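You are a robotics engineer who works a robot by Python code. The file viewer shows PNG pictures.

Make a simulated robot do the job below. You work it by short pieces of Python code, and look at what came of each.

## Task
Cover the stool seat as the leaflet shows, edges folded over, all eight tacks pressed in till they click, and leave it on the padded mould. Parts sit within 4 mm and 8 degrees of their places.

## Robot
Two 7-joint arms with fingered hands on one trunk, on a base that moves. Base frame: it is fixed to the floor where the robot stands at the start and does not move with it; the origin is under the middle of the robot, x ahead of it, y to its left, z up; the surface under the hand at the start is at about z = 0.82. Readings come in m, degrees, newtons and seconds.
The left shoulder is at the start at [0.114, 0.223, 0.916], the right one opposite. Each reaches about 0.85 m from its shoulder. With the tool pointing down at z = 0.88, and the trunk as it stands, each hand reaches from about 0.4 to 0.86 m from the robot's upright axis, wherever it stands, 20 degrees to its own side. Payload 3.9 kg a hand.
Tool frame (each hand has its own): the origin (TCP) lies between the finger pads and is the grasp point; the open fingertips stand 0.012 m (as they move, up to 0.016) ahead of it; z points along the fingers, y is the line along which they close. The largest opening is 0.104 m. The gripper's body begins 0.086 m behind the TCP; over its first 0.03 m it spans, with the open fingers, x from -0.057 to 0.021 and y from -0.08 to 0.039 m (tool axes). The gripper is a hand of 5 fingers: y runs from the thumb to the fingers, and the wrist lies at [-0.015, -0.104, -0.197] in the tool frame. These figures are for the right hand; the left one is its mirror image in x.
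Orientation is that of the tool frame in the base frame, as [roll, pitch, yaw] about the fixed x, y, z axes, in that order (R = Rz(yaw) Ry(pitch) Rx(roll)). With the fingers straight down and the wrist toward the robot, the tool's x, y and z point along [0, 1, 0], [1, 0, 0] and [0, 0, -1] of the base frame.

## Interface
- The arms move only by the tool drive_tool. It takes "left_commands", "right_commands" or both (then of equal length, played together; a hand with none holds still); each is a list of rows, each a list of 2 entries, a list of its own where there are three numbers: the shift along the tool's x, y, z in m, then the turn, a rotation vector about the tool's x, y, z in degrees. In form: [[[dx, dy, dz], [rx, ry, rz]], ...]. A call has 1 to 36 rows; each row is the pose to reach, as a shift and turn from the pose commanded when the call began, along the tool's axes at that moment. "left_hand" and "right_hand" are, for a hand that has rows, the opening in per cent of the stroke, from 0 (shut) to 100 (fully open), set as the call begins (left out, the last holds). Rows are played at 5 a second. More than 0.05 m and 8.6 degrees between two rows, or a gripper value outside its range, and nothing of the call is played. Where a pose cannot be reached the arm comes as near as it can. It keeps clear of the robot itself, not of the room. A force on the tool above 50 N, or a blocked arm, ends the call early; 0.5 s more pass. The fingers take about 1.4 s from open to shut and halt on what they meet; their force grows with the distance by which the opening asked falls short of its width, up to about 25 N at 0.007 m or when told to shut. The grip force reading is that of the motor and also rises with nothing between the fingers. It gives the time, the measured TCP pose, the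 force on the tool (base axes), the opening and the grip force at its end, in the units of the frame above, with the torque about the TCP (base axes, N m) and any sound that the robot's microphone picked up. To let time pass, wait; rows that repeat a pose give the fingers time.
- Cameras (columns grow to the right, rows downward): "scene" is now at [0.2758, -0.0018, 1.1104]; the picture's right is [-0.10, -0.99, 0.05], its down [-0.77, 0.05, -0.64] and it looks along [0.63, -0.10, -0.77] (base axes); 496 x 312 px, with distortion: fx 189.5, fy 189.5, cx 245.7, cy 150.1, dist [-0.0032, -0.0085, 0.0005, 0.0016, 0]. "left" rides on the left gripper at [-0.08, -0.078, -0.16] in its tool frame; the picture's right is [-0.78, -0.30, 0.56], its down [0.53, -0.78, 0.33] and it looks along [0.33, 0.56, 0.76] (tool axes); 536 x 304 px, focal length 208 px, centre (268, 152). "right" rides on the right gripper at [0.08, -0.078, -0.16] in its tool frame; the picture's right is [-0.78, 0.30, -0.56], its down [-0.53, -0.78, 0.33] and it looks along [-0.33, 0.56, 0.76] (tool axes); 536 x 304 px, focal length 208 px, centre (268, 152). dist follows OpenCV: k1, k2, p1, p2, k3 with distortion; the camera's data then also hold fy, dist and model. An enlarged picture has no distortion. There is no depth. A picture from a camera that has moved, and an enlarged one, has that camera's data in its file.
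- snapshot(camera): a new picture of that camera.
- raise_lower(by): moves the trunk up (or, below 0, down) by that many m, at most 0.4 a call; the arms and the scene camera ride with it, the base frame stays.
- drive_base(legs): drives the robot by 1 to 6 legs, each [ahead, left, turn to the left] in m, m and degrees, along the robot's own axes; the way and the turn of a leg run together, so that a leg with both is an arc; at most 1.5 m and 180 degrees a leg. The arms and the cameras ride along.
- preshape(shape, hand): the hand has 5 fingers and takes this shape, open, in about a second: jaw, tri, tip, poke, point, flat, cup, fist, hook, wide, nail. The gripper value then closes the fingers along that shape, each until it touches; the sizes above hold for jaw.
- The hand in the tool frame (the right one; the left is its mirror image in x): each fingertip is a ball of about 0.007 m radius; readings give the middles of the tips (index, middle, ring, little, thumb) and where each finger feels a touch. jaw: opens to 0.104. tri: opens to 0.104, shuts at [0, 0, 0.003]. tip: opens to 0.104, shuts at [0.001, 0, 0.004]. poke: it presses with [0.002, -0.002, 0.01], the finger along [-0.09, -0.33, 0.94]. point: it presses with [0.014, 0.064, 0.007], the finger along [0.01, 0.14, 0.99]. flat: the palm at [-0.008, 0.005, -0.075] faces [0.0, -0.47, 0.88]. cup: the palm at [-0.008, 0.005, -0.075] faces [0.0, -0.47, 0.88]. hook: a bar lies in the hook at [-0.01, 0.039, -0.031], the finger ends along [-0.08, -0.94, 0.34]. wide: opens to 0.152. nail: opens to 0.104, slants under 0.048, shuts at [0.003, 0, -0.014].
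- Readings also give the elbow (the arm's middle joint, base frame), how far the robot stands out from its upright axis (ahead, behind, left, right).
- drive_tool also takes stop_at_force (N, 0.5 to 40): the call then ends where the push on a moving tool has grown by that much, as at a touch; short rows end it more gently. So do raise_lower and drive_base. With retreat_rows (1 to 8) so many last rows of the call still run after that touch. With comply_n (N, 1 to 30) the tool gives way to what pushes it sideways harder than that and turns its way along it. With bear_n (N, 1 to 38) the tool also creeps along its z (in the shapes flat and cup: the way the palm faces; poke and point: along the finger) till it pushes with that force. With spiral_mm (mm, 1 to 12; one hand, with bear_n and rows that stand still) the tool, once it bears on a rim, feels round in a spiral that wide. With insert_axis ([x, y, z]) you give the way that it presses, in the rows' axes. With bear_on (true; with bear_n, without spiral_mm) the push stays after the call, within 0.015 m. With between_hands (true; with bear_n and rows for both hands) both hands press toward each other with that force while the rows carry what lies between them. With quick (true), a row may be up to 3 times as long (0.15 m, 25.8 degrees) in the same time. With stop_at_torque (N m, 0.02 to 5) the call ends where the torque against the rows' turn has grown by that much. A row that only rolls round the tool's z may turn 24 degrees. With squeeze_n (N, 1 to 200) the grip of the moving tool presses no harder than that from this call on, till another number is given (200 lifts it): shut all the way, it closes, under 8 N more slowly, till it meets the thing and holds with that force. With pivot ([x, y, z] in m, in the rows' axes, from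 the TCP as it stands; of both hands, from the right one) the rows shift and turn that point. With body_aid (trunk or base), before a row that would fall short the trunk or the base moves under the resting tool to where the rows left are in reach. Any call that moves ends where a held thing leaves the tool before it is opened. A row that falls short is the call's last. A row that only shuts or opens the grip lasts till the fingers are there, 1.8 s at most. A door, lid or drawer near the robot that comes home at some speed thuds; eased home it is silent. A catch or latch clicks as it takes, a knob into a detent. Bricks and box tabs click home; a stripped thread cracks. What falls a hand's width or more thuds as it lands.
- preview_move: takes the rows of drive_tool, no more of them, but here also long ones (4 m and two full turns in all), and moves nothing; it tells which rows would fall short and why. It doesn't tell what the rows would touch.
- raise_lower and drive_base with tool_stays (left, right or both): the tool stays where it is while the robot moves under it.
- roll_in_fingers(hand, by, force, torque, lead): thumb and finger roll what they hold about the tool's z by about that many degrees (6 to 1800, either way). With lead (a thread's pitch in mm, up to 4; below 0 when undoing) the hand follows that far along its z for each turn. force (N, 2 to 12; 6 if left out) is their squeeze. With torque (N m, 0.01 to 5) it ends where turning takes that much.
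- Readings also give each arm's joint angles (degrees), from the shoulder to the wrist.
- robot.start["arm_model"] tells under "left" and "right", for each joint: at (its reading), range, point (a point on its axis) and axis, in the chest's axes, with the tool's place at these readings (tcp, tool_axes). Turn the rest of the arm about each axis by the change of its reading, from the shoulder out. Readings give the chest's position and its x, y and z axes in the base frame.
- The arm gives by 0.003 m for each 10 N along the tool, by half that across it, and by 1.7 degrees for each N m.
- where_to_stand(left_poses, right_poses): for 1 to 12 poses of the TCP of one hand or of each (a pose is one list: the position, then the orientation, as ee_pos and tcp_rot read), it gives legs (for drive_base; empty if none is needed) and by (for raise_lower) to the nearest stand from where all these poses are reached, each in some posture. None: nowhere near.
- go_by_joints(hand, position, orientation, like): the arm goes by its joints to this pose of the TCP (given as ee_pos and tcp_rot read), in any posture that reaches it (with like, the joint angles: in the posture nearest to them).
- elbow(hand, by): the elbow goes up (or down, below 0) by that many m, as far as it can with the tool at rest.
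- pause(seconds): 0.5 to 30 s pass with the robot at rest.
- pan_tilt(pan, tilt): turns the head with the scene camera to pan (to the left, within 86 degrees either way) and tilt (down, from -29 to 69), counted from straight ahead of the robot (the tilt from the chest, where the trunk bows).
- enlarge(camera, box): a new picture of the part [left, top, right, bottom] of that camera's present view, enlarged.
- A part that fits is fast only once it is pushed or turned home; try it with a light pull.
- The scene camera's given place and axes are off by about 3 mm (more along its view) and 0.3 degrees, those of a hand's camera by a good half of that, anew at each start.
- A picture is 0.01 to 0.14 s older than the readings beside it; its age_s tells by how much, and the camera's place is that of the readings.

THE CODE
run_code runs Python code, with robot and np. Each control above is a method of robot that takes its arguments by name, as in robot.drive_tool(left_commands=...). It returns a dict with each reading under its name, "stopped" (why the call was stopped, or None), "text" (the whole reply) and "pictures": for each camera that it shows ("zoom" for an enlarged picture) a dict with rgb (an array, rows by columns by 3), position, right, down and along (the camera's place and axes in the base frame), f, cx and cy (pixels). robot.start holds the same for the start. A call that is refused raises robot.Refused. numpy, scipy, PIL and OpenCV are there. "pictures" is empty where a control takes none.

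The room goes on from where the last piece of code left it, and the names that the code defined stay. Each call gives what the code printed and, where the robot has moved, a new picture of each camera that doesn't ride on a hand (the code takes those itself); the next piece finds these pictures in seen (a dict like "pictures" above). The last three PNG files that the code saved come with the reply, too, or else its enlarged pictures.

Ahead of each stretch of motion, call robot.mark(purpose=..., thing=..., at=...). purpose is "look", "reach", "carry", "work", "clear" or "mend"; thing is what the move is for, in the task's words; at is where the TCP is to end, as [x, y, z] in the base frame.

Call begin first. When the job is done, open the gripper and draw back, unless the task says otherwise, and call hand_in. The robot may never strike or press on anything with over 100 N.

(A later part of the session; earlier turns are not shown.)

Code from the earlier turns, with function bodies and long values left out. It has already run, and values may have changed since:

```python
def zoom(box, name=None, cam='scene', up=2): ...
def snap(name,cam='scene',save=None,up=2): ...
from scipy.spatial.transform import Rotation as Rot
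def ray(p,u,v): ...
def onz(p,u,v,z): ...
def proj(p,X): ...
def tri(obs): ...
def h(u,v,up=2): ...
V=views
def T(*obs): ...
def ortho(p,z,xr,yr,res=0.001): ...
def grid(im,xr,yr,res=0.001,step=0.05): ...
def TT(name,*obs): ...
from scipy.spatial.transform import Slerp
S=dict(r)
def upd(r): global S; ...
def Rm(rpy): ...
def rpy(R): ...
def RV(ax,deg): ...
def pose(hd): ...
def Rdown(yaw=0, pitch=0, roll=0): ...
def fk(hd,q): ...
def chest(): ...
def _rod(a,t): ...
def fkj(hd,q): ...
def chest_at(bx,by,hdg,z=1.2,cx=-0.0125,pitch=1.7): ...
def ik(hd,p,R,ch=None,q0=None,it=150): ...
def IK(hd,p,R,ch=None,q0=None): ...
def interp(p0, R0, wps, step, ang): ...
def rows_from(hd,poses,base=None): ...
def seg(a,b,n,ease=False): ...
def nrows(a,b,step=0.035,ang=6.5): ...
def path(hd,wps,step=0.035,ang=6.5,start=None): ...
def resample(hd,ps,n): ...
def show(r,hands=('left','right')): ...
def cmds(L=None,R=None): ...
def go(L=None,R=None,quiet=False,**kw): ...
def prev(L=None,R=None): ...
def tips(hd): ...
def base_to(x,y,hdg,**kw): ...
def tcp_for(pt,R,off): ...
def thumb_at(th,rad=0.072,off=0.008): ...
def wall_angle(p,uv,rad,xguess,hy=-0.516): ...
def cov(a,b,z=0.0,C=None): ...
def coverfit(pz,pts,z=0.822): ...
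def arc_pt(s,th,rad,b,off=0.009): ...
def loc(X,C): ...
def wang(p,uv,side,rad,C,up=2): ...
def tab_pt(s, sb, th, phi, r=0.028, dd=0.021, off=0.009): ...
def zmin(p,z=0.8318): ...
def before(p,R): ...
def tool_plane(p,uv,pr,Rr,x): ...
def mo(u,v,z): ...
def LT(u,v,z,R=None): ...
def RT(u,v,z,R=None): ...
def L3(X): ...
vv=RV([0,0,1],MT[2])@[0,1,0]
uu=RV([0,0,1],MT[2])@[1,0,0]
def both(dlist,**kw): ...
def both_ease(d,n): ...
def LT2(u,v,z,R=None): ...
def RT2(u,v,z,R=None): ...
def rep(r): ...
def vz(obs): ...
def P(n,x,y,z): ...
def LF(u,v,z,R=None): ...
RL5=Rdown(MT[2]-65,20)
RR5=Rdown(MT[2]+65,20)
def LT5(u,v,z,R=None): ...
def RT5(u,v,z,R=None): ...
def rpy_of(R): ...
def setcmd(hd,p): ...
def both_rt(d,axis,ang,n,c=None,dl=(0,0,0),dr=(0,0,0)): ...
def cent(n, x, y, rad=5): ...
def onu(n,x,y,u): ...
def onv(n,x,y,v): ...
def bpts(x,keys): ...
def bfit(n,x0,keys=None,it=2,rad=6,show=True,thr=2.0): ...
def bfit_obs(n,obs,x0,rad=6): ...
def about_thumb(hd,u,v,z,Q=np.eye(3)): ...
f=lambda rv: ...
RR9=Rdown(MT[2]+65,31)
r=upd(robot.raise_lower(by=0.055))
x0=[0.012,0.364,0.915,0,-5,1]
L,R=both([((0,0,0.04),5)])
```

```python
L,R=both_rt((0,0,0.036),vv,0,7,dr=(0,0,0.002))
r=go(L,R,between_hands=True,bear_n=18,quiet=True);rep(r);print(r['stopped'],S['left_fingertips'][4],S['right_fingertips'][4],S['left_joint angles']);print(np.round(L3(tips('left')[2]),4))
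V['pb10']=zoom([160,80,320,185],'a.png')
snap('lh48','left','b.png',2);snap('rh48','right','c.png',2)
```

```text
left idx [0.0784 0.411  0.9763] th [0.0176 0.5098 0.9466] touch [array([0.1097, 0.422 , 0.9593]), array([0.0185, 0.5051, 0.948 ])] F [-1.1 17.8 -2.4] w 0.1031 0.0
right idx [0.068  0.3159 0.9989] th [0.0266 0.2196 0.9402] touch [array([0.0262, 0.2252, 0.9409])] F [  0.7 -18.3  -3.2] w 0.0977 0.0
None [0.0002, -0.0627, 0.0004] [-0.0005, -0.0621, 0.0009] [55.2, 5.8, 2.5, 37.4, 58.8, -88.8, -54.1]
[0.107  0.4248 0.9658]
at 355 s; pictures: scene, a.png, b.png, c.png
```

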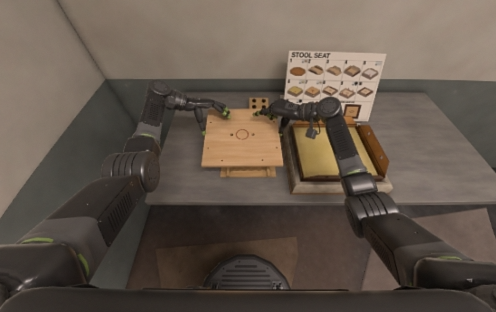

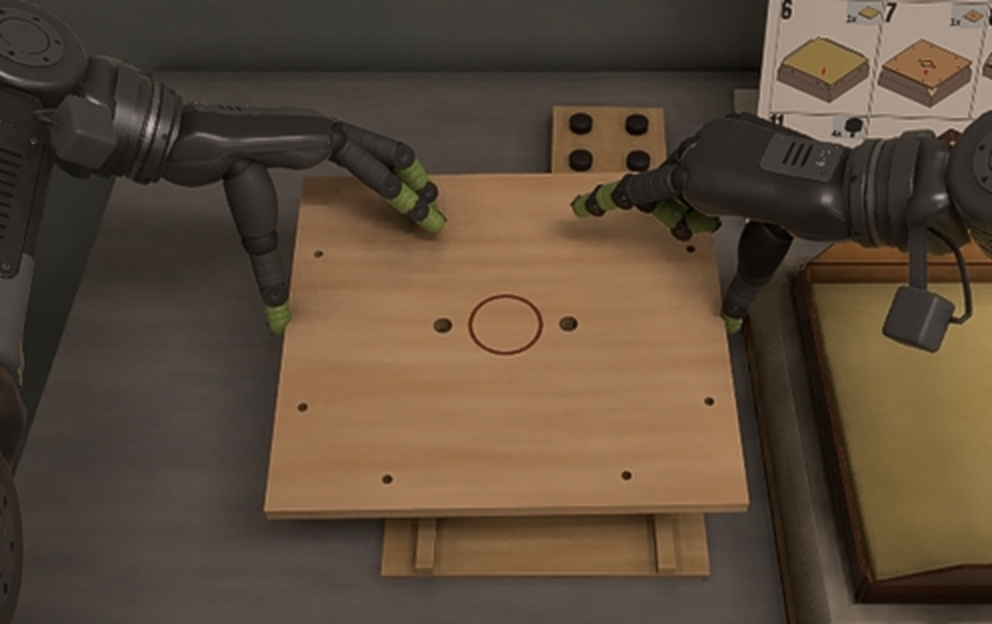

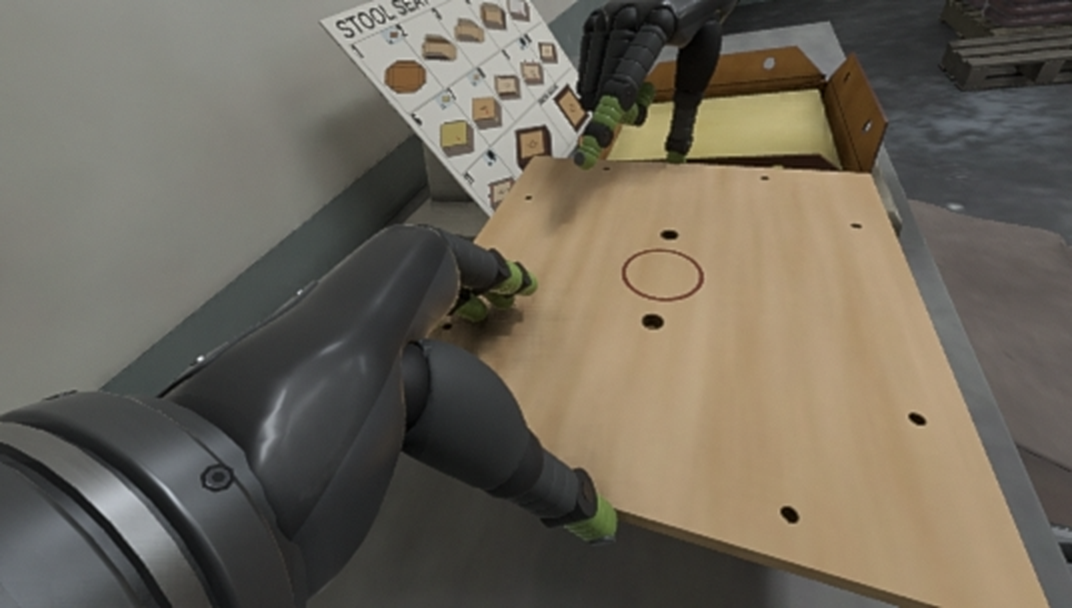

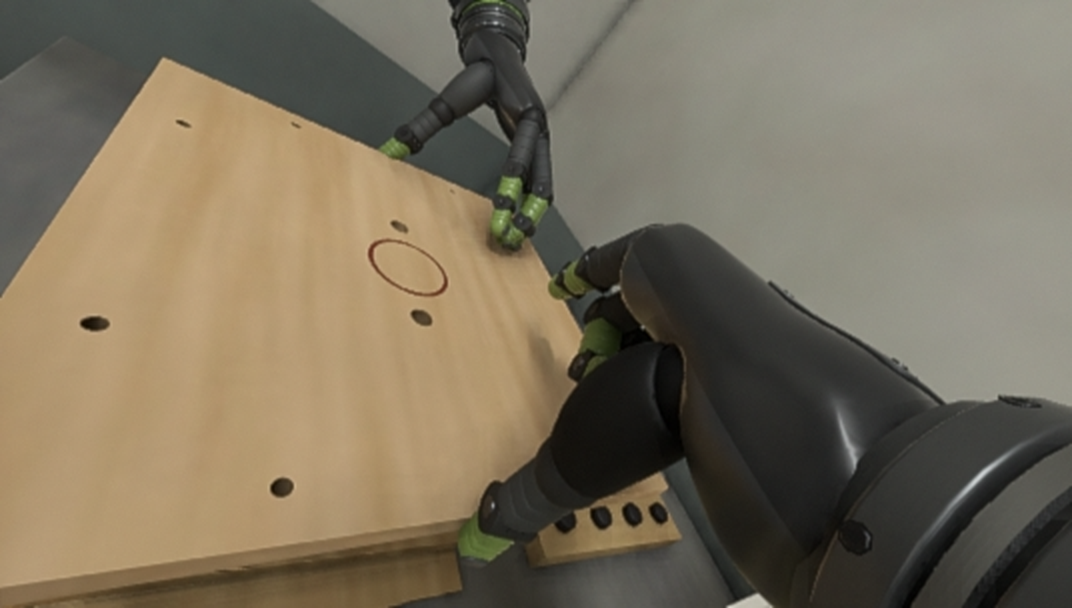

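```python
bx,by,bh=S['robot x, y, heading'];c=mo(0.0125,0.3635,0);rel=c-np.array([bx,by,0]);tg=mo(0.002,-0.003,0)-RV([0,0,1],-0.8)@rel
r=base_to(tg[0],tg[1],bh-0.8);rep(r);print(S['left_fingertips'][4],S['right_fingertips'][4])
V['pb11']=zoom([160,80,320,200],'a.png')
snap('lh49','left','b.png',2);snap('rh49','right','c.png',2)
```

```text
base [-0.0465, 0.2016, -10.7] None
left idx [0.0645 0.0343 0.9767] th [0.005  0.1338 0.9468] touch [array([0.0055, 0.1281, 0.9475])] F [-0.6 18.  -2.9] w 0.1031 0.0
right idx [ 0.054  -0.0602  1.0002] th [ 0.0108 -0.1572  0.9422] touch [array([ 0.0119, -0.1522,  0.9437])] F [  0.5 -17.5  -2.7] w 0.0977 0.1
[0.0002, -0.0627, 0.0004] [-0.0008, -0.0629, -0.0008]
at 361 s; pictures: scene, a.png, b.png, c.png
```

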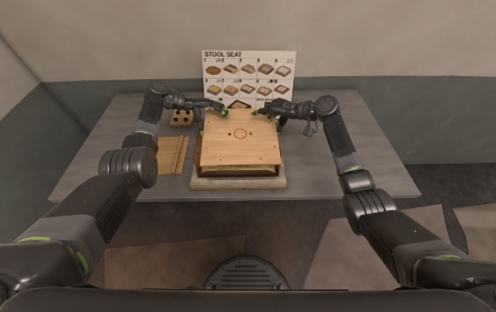

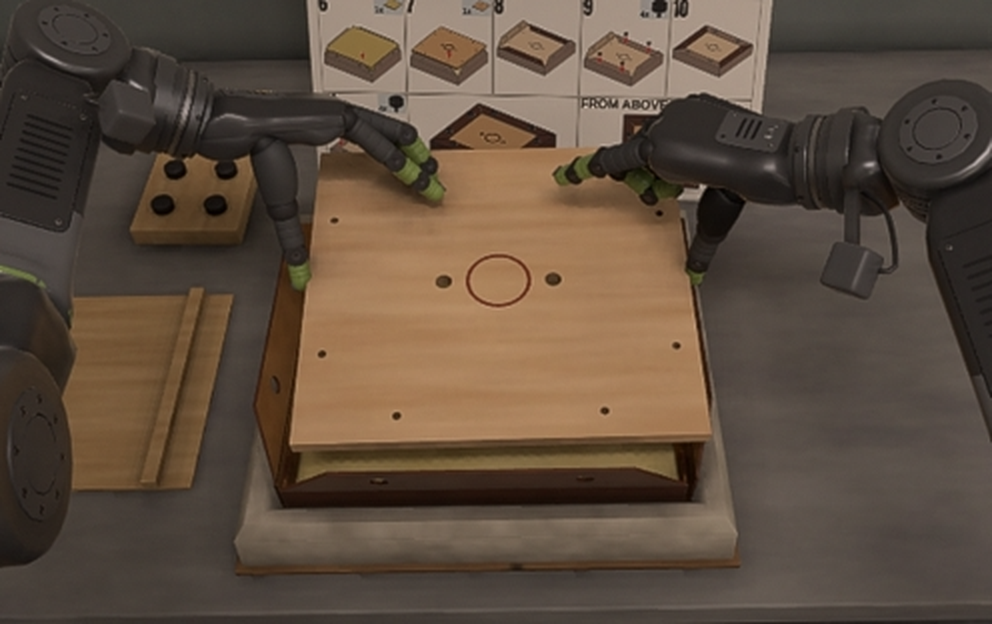

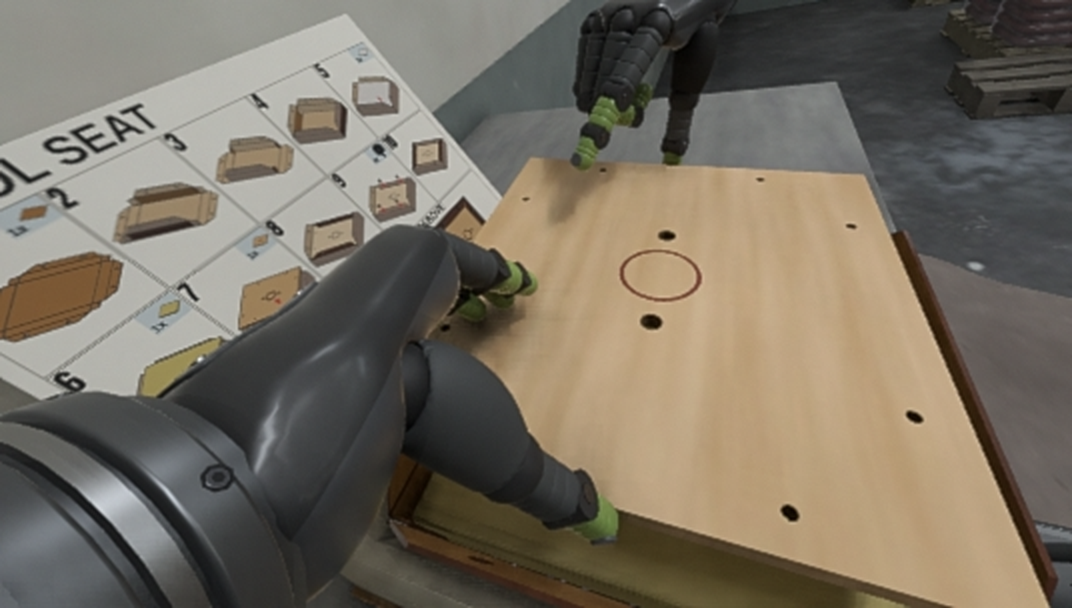

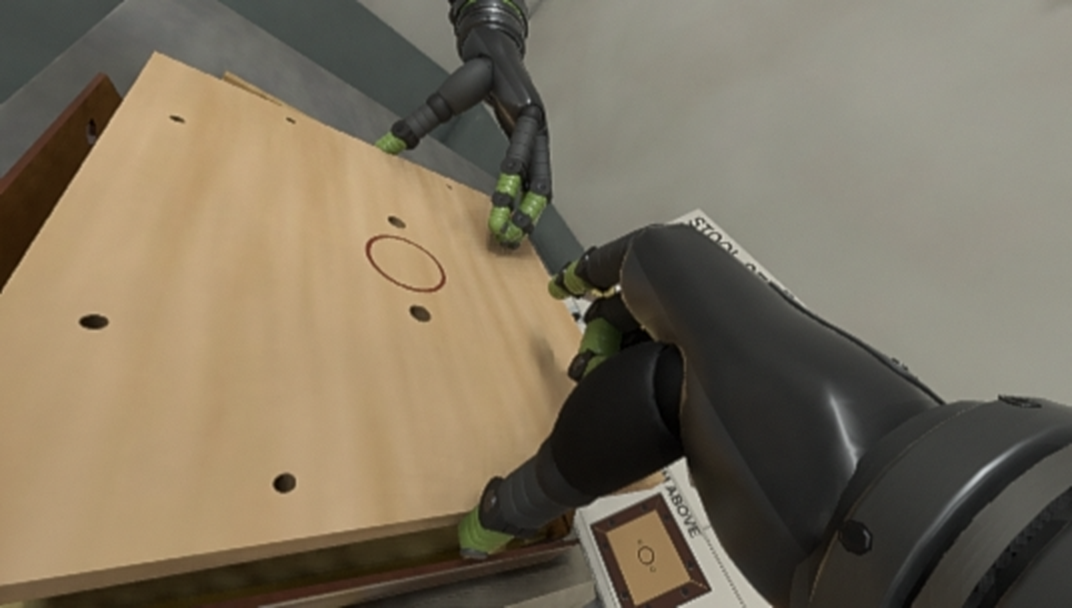

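```python
x0=[0.0,-0.012,0.95,0,-6,0]
x=bfit_obs('pb11',{'NL':(397,415),'NR':(605,410),'LN':(322,354),'LF':(334,220),'RN':(676,345),'VL':(443,281),'VR':(553,279)},x0,5)
for n,qs in (('lh49',{'VL':(651,321),'VR':(666,235),'NL':(914,416),'NR':(851,226),'LN':(790,512)}),('rh49',{'VL':(397,222),'VR':(420,313),'NL':(177,119),'NR':(94,321),'RN':(285,483)})):
    bfit_obs(n,qs,x0,9)
V['z1']=zoom([195,150,290,195],'a.png')
print('near flap holes',P('pb11',378,481,0.905),P('pb11',585,478,0.905),'mould base',P('pb11',236,573,0.826),P('pb11',740,566,0.826))
```

```text
pb11 [ 0.0018 -0.0131  0.955 ] roll,pitch,yaw [ 0.13 -7.54  0.78] res [0.2 0.4 0.3 0.1 0.3 0.1 0.1]
lh49 [ 0.0016 -0.0139  0.9486] roll,pitch,yaw [ 0.93 -5.3   0.87] res [0.5 0.9 0.8 0.3 0.1]
rh49 [-0.0022 -0.0129  0.951 ] roll,pitch,yaw [-0.21 -5.87  1.31] res [2.2 0.2 0.5 0.8 0.3]
near flap holes [-0.1364  0.0695  0.905 ] [-0.1365 -0.0714  0.905 ] mould base [-0.1638  0.1805  0.826 ] [-0.1645 -0.1858  0.826 ]
at 363 s; pictures: a.png
```

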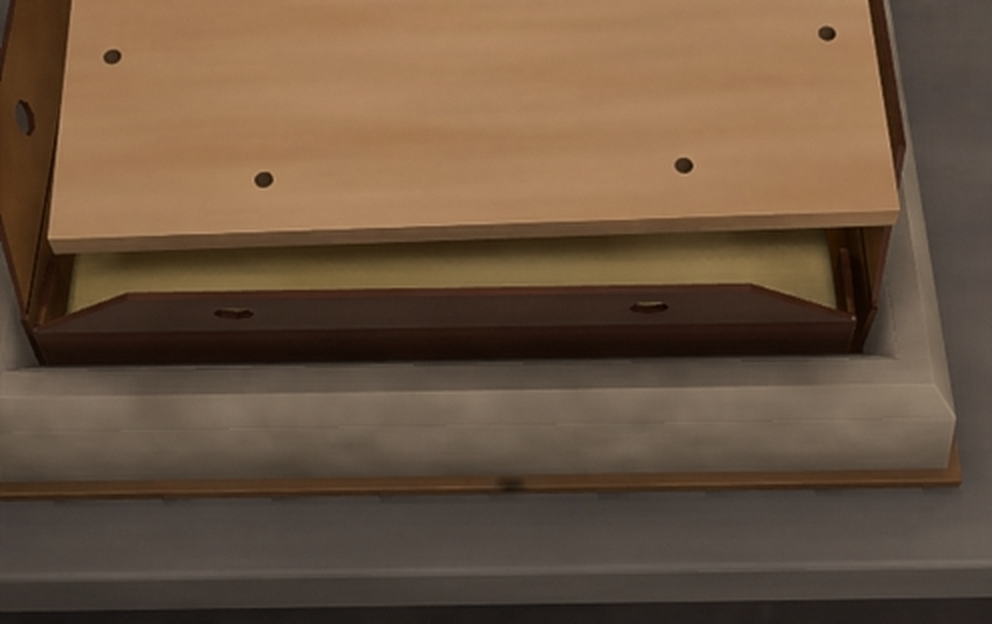

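```python
def both_Q(d,rv,n,c=None,dl=(0,0,0),dr=(0,0,0),lag=0.0):
    pl,Rl=pose('left');pr,Rr=pose('right');L=[];R=[]
    W=lambda x: x[0]*uu+x[1]*vv+np.array([0,0,x[2]])
    if c is None: c=(tips('left')[4]+tips('right')[4])/2
    for i in range(1,n+1):
        t=i/n;e=lambda t:0.5*t+0.5*(3*t*t-2*t**3)
        th_=e(min(1,t/(1-lag)));tz=e(max(0,(t-lag*0.5)/(1-lag*0.5)))
        Q=Rot.from_rotvec(np.radians(W(rv))*tz).as_matrix();D=W((d[0]*th_,d[1]*th_,d[2]*tz))
        L.append((c+Q@(pl-c)+D+W(dl)*tz,Q@Rl));R.append((c+Q@(pr-c)+D+W(dr)*tz,Q@Rr))
    return L,R
L,R=both_Q((-0.001,0.012,-0.02),(0,-3,-0.8),9,lag=0.4)
r=go(L,R,between_hands=True,bear_n=15,quiet=True);rep(r);print(r['stopped'],S['left_fingertips'][4],S['right_fingertips'][4],S['left_joint angles'])
V['pb12']=zoom([170,95,310,195],'a.png')
snap('lh50','left','b.png',2);snap('rh50','right','c.png',2)
x=bfit('pb12',[0.001,-0.001,0.935,0.1,-10.5,0],keys=['NL','NR','LN','RN','VL','VR','LF'],rad=7,it=3)
```

```text
left idx [0.0632 0.0458 0.96  ] th [0.0064 0.148  0.9276] touch [array([0.0979, 0.0555, 0.9436]), array([0.0064, 0.1436, 0.9275])] F [ 0.  16.2 -2.1] w 0.1031 0.0
right idx [ 0.0485 -0.049   0.9828] th [ 0.0082 -0.1414  0.923 ] touch [array([ 0.0087, -0.1366,  0.922 ])] F [ -1.3 -15.9  -3.1] w 0.0926 0.2
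None [0.0006, -0.0642, -0.0009] [0.0002, -0.0591, 0.001] [55.9, 7.4, 3.4, 31.8, 60.0, -87.1, -61.5]
pb12 [0.0001 0.0027 0.9353] roll,pitch,yaw [ -0.53 -10.17   0.17] res {'NL': np.float64(0.2), 'NR': np.float64(0.4), 'LN': np.float64(0.4), 'RN': np.float64(0.3), 'VL': np.float64(0.1), 'VR': np.float64(0.2), 'LF': np.float64(0.1)}
at 368 s; pictures: scene, a.png, b.png, c.png
```

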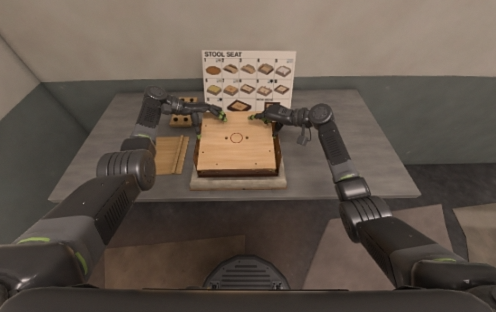

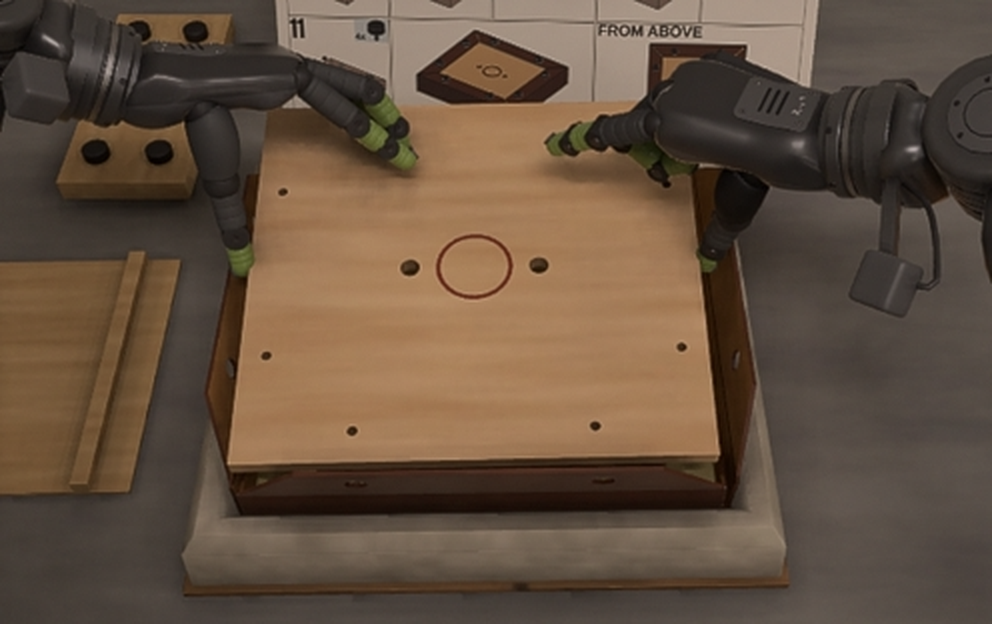

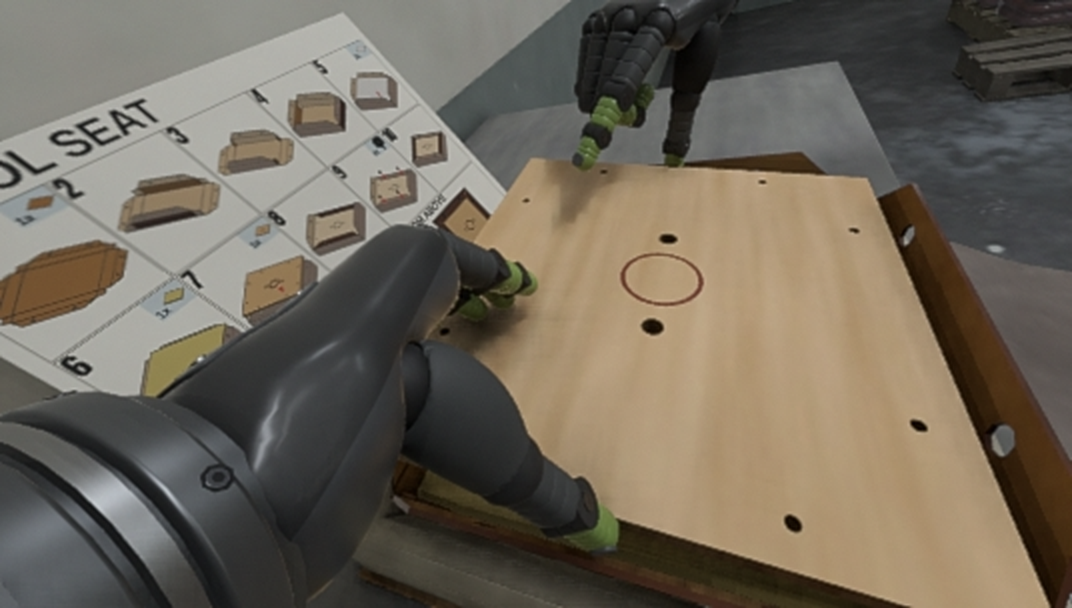

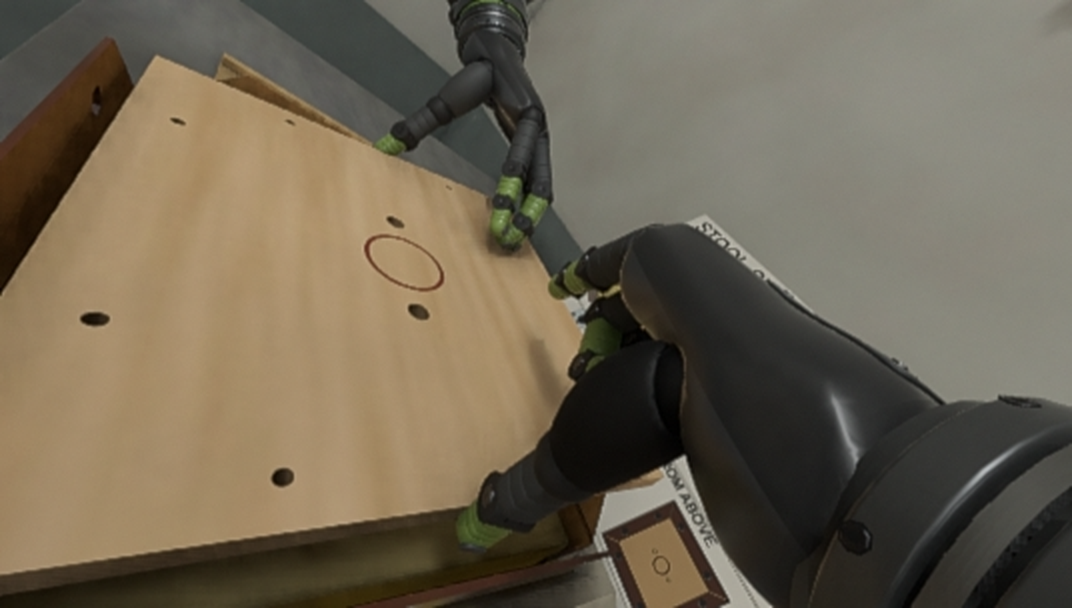

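```python
L,R=both_Q((0.0005,-0.004,-0.012),(0,-2,-0.15),5,lag=0.3)
r=go(L,R,between_hands=True,bear_n=15,quiet=True);rep(r);print(r['stopped'],S['left_fingertips'][4],S['right_fingertips'][4],S['left_joint angles'])
V['pb13']=zoom([170,95,310,195],'a.png')
x=bfit('pb13',[0.001,-0.001,0.923,-0.5,-12.2,0],keys=['NL','NR','LN','RN','VL','VR','LF'],rad=7,it=3)
V['z1']=zoom([195,150,290,195],'b.png')
snap('rh51','right','c.png',2)
```

```text
left idx [0.0622 0.043  0.9497] th [0.0081 0.1416 0.9148] touch [array([0.0959, 0.0524, 0.9357]), array([0.0075, 0.1381, 0.9141])] F [-0.6 15.1 -2.2] w 0.1031 0.1
right idx [ 0.0469 -0.0509  0.9729] th [ 0.0072 -0.145   0.9109] touch [array([ 0.0076, -0.141 ,  0.91  ])] F [ -0.1 -15.8  -3.1] w 0.0978 0.0
None [0.0006, -0.0607, 0.0012] [0.0001, -0.0614, 0.0005] [54.2, 6.9, 3.5, 33.1, 60.1, -85.5, -63.6]
pb13 [ 0.001  -0.0035  0.9226] roll,pitch,yaw [ -0.29 -13.15  -0.66] res {'NL': np.float64(0.3), 'NR': np.float64(0.4), 'LN': np.float64(0.6), 'RN': np.float64(0.2), 'VL': np.float64(0.1), 'VR': np.float64(0.2), 'LF': np.float64(0.1)}
at 372 s; pictures: scene, a.png, b.png, c.png
```

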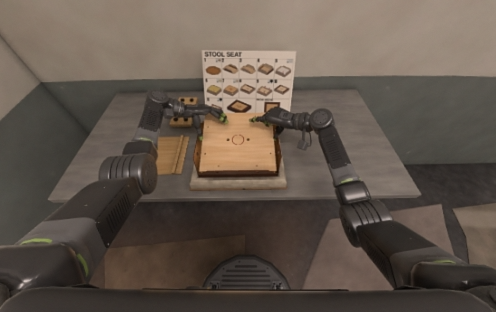

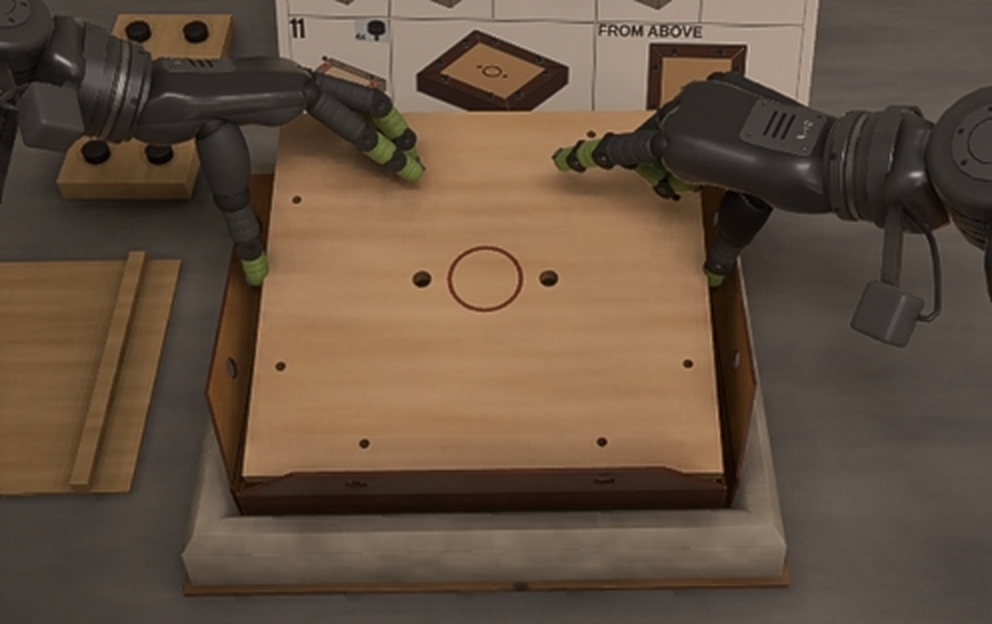

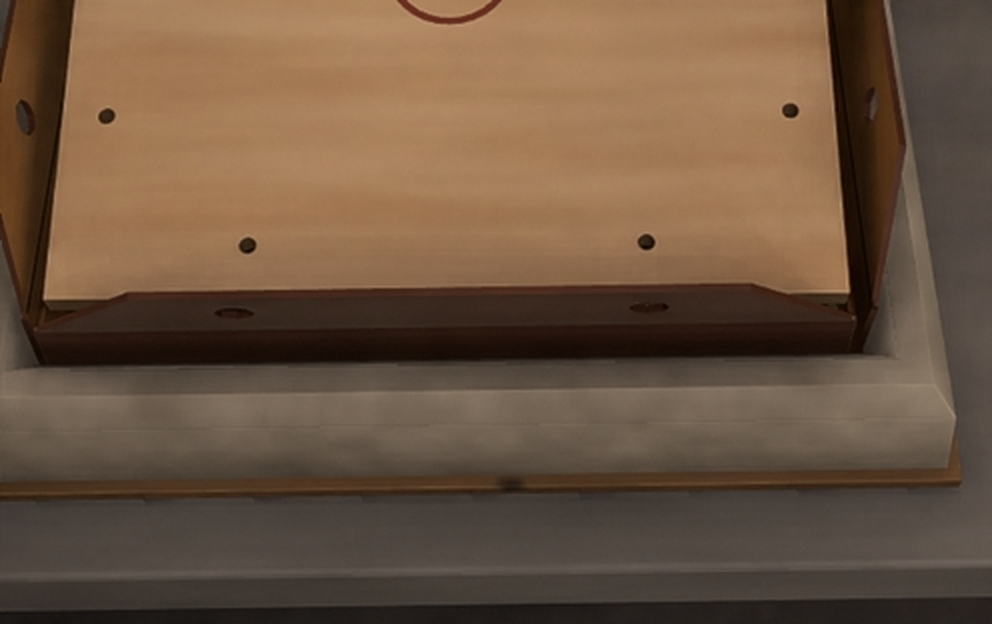

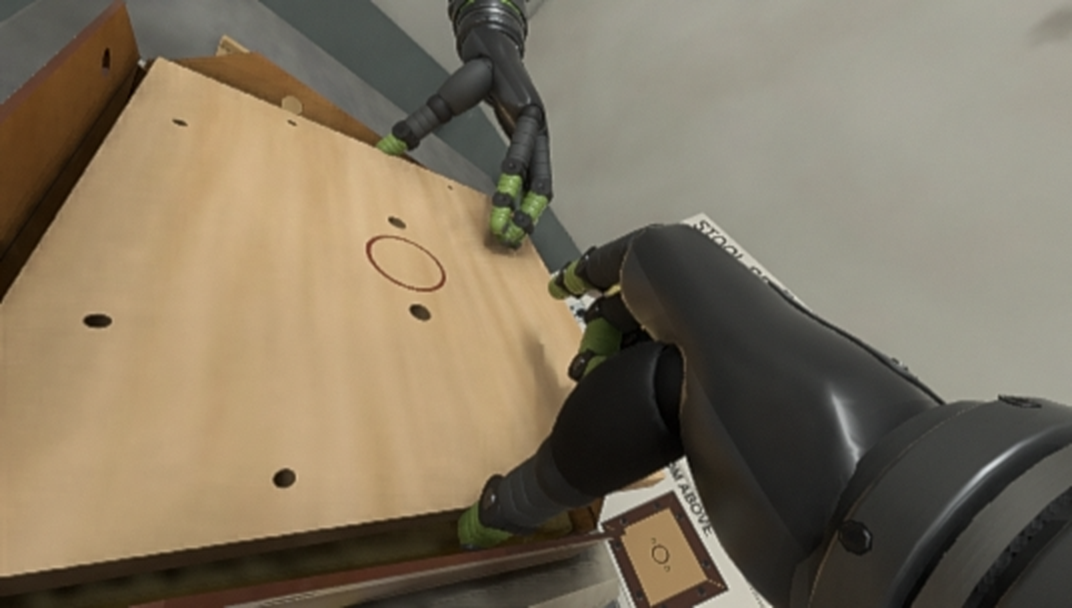

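```python
L,R=both_Q((-0.0015,0.0014,-0.0105),(0,0,0.6),4,lag=0.3)
r=go(L,R,between_hands=True,bear_n=13,quiet=True);rep(r);print(r['stopped'],S['left_fingertips'][4],S['right_fingertips'][4],S['left_joint angles'])
V['pb14']=zoom([170,95,310,195],'a.png')
x=bfit('pb14',[0.000,-0.002,0.912,-0.3,-13,0],keys=['NL','NR','LN','RN','VL','VR','LF'],rad=7,it=3)
V['z1']=zoom([195,150,290,195],'b.png')
snap('rh52','right','c.png',2)
```

```text
left idx [0.0613 0.0434 0.9404] th [0.0051 0.1441 0.9051] touch [array([0.0051, 0.1417, 0.9047])] F [ 0.6 11.9 -1.3] w 0.1031 0.0
right idx [ 0.0453 -0.05    0.962 ] th [ 0.0085 -0.145   0.8985] touch [array([ 0.008 , -0.1396,  0.8993])] F [ -0.  -12.4  -2.3] w 0.0978 0.1
None [0.0005, -0.0635, 0.0005] [-0.0015, -0.0619, 0.0014] [53.0, 6.9, 3.7, 33.6, 60.1, -84.6, -64.1]
pb14 [-0.0007 -0.0012  0.9121] roll,pitch,yaw [ -0.4  -13.4    0.18] res {'NL': np.float64(7.2), 'NR': np.float64(0.3), 'LN': np.float64(0.6), 'RN': np.float64(0.3), 'VL': np.float64(0.2), 'VR': np.float64(0.2), 'LF': np.float64(0.2)}
at 376 s; pictures: scene, a.png, b.png, c.png
```

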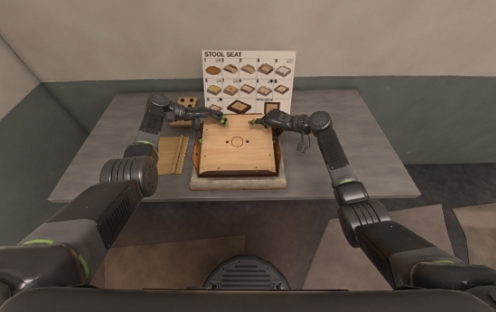

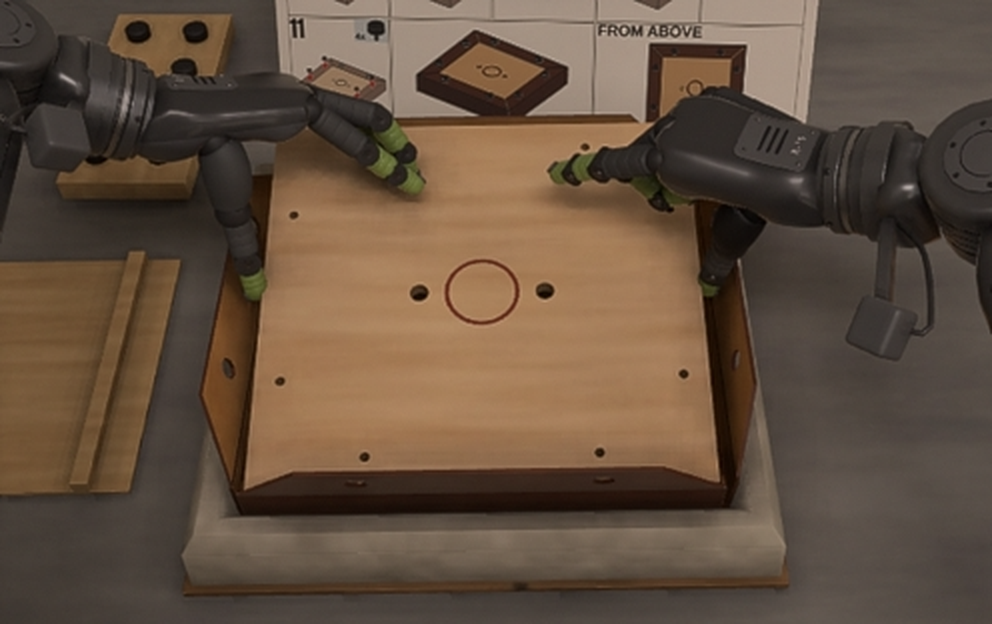

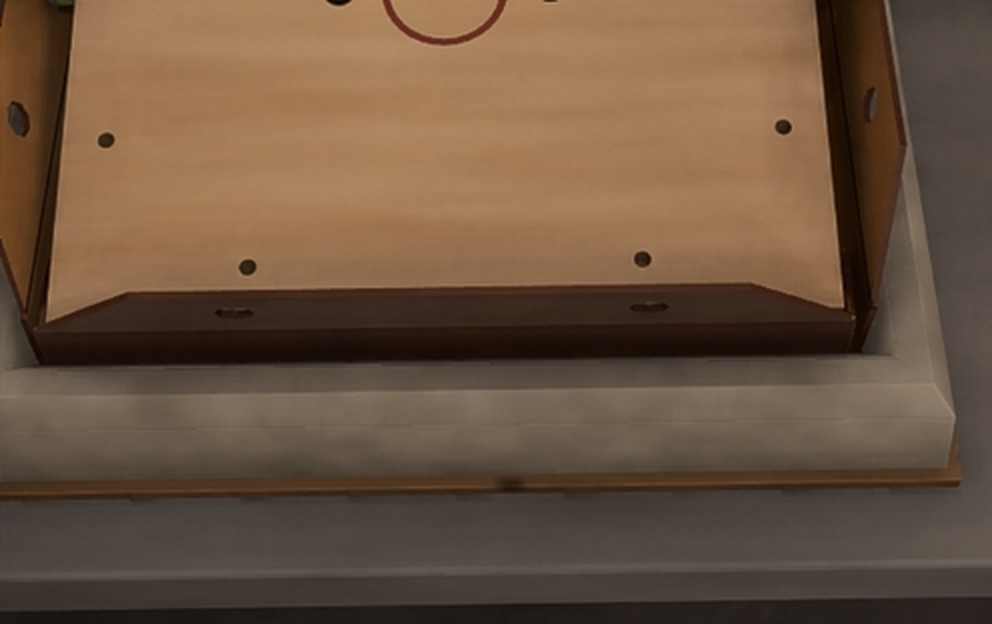

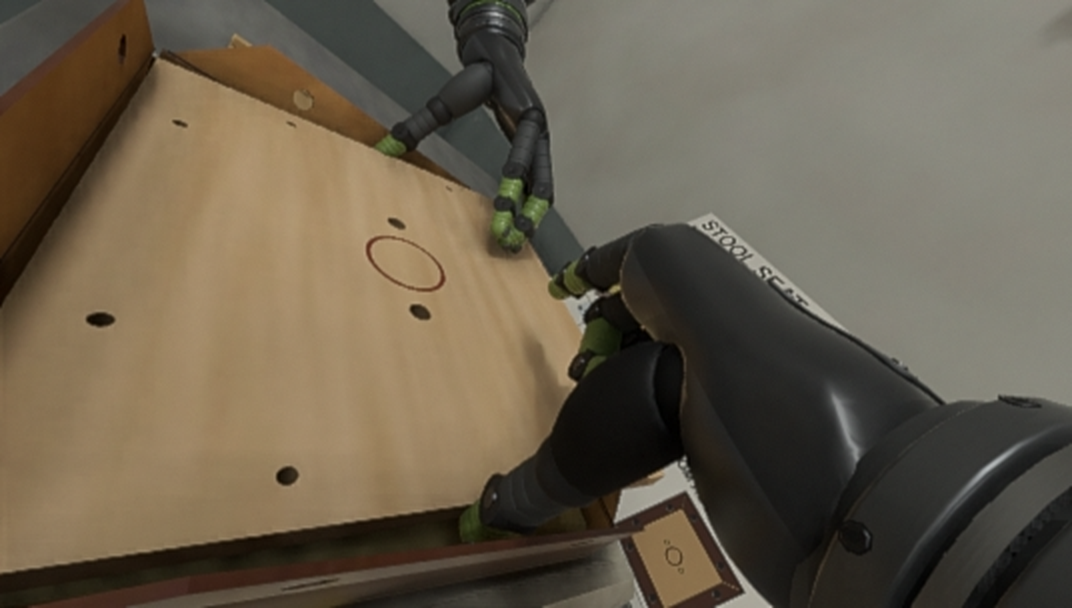

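```python
robot.mark(purpose='clear',thing='board',at=[float(x) for x in pose('right')[0]-0.018*vv])
pl,Rl=pose('left');pr,Rr=pose('right')
L=path('left',[(pl+0.010*vv,Rl,3),(pl+0.019*vv,Rl,5),(pl+0.019*vv,Rl,2)])
R=path('right',[(pr-0.010*vv+[0,0,0.001],Rr,3),(pr-0.019*vv+[0,0,0.002],Rr,5),(pr-0.019*vv+[0,0,0.002],Rr,2)])
r=go(L,R,quiet=True);rep(r);print(r['stopped'],[l for l in r['text'].split('\n') if 'sound' in l or 'heard' in l],S['left_fingertips'][4],S['right_fingertips'][4])
V['pb15']=zoom([170,95,310,195],'a.png')
snap('lh53','left','b.png',2);snap('rh53','right','c.png',2)
```

```text
left idx [0.0622 0.0564 0.943 ] th [0.0076 0.1502 0.907 ] touch [array([0.0069, 0.1572, 0.898 ])] F [ 0.3 -3.2  0.7] w 0.1008 0.0
right idx [ 0.0448 -0.0601  0.9681] th [ 0.007  -0.1497  0.9042] touch [array([ 0.0115, -0.1548,  0.8959])] F [-0.4  4.7  1.7] w 0.0956 0.0
None [] [0.0008, -0.0572, 0.0023] [0.0007, -0.0582, 0.0013]
at 380 s; pictures: scene, a.png, b.png, c.png
```

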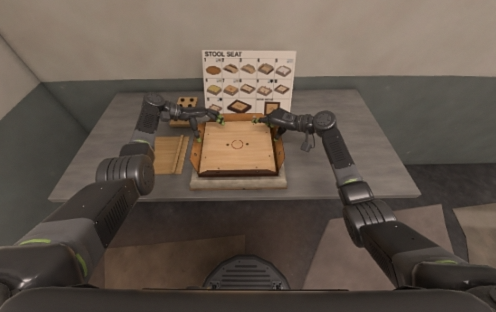

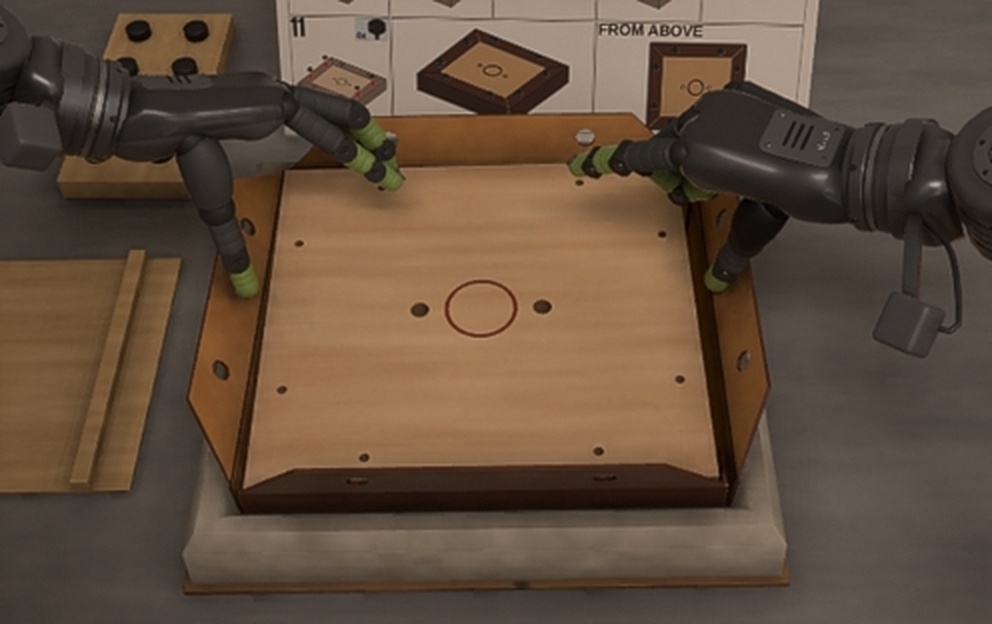

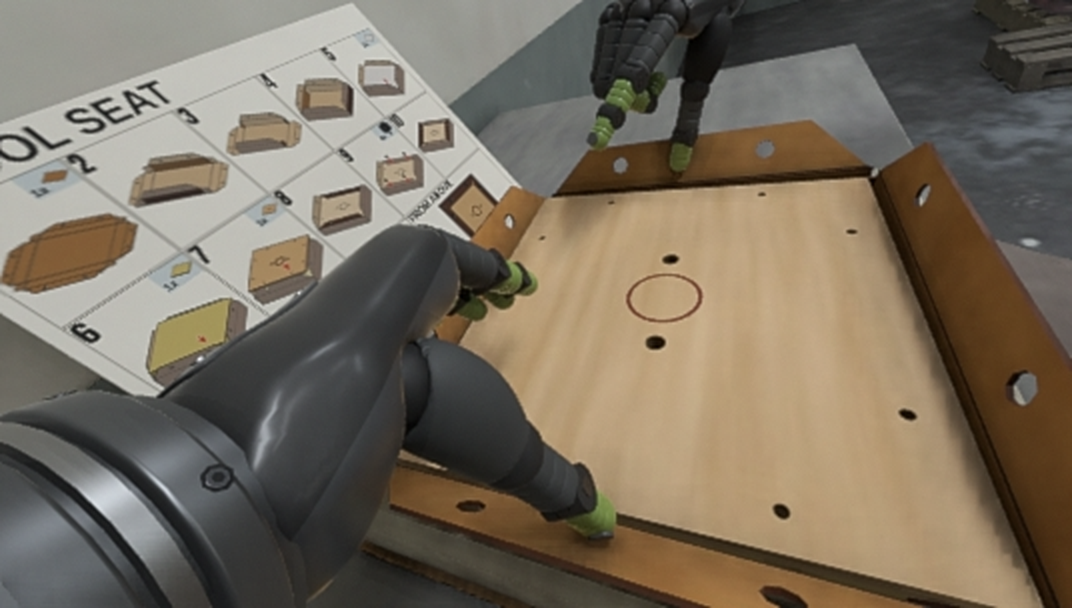

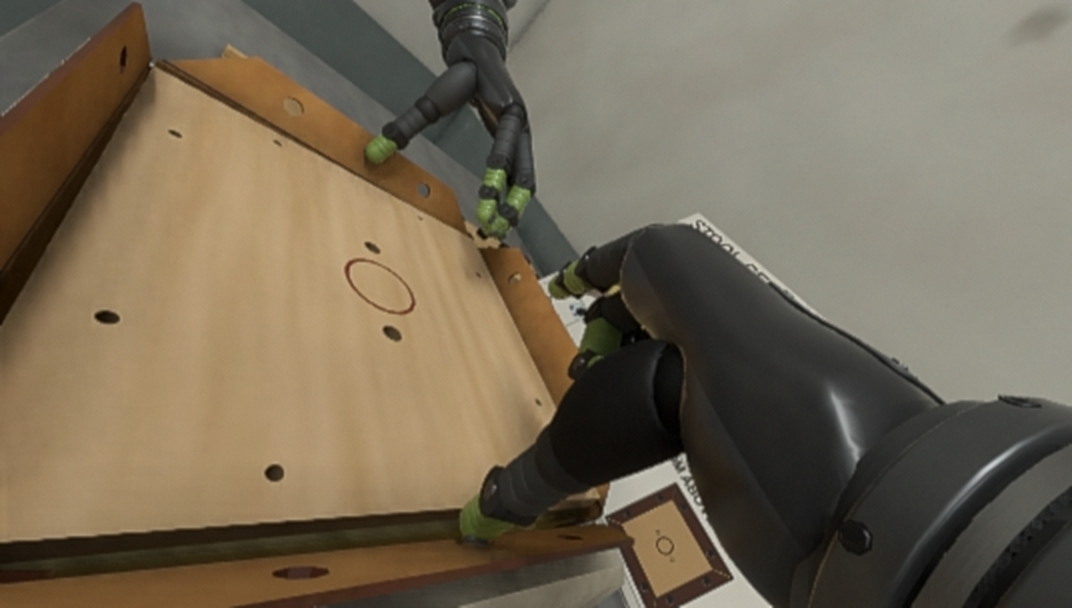

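```python
x=bfit_obs('pb15',{'NL':(364,457),'NR':(598,451),'LN':(281,390),'LF':(299,243),'RN':(680,379),'RF':(662,234),'FR':(579,183),'VL':(419,309),'VR':(542,306)},[0,0,0.885,0,-4,0],5)
V['z1']=zoom([200,110,240,140],'a.png')
V['z2']=zoom([250,110,290,140],'b.png')
V['z3']=zoom([215,95,295,145],'c.png','right')
```

```text
pb15 [0.0031 0.0007 0.8903] roll,pitch,yaw [-0.57 -3.66  0.67] res [4.1 0.4 0.9 0.2 0.3 1.  6.3 0.1 0.2]
at 382 s; pictures: a.png, b.png, c.png
```

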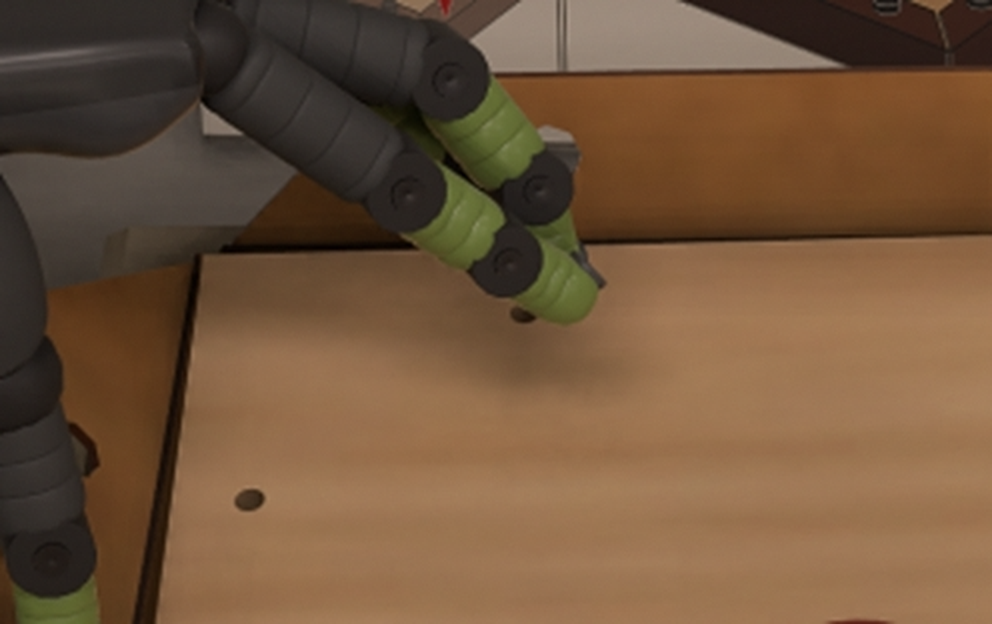

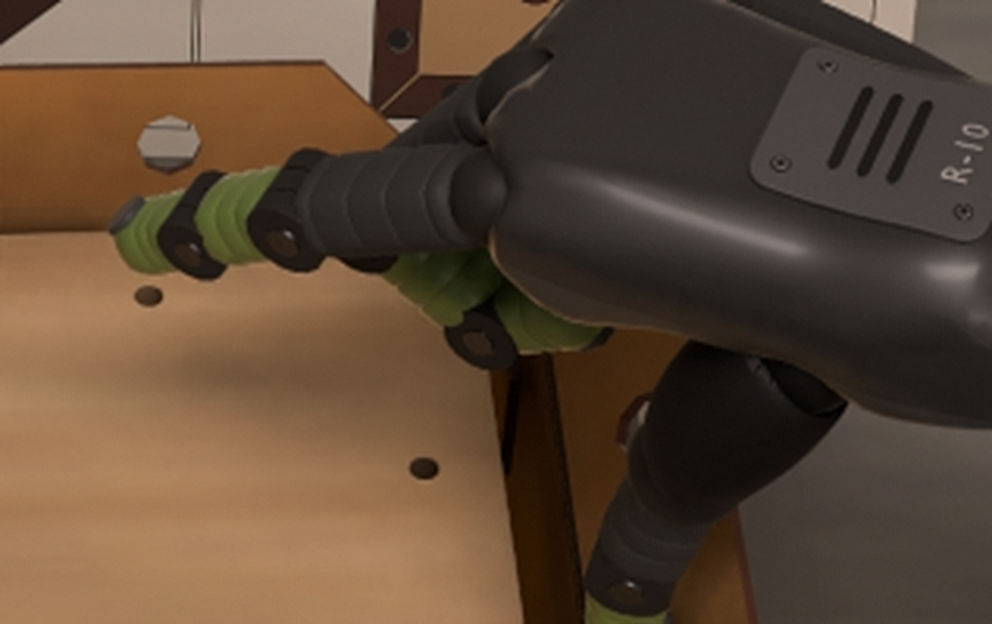

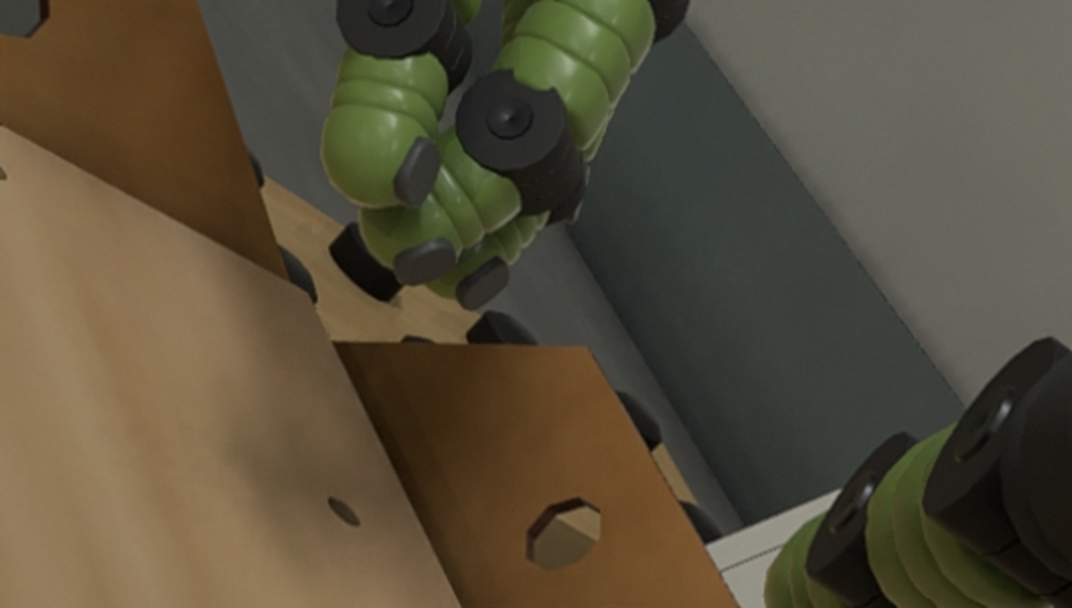

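```python
print('board left edge',P('z1',183,430,0.888),P('z1',160,600,0.887),'corner',P('z1',202,256,0.890),'crease',P('z1',160,430,0.884))
robot.mark(purpose='mend',thing='board',at=[float(x) for x in LT5(0.08,0.136,0.894)[0]])
pl,Rl=pose('left');pr,Rr=pose('right')
mid=Slerp([0,1],Rot.from_matrix([Rl,RL5]))(0.2).as_matrix()
L=path('left',[LT5(0.02,0.140,0.918,mid)+(2,),LT5(0.08,0.139,0.915)+(4,),LT5(0.08,0.1425,0.903)+(2,)])
R=path('right',[RT5(0.005,-0.14,0.915,RR9)+(2,),RT5(-0.02,-0.14,0.96,RR5)+(6,)])
r=go(L,R,left_hand=100,right_hand=100,quiet=True);rep(r);print(r['stopped'],S['left_fingertips'][4])
V['pb16']=zoom([170,95,310,195],'a.png')
V['z2']=zoom([230,200,370,290],'b.png','left')
snap('rh54','right','c.png',2)
```

```text
board left edge [0.0846 0.1421 0.888 ] [0.0381 0.1413 0.887 ] corner [0.1348 0.1437 0.89  ] crease [0.0886 0.1481 0.884 ]
left idx [0.1221 0.0416 0.9396] th [0.0812 0.1429 0.9018] touch [] F [1.  0.3 0.7] w 0.1031 0.0
right idx [ 0.0283 -0.0404  0.9989] th [-0.0184 -0.1417  0.9598] touch [] F [ 0.  -0.2  0.4] w 0.0913 0.1
None [-0.0008, -0.0587, 0.0021]
at 386 s; pictures: scene, a.png, b.png, c.png
```

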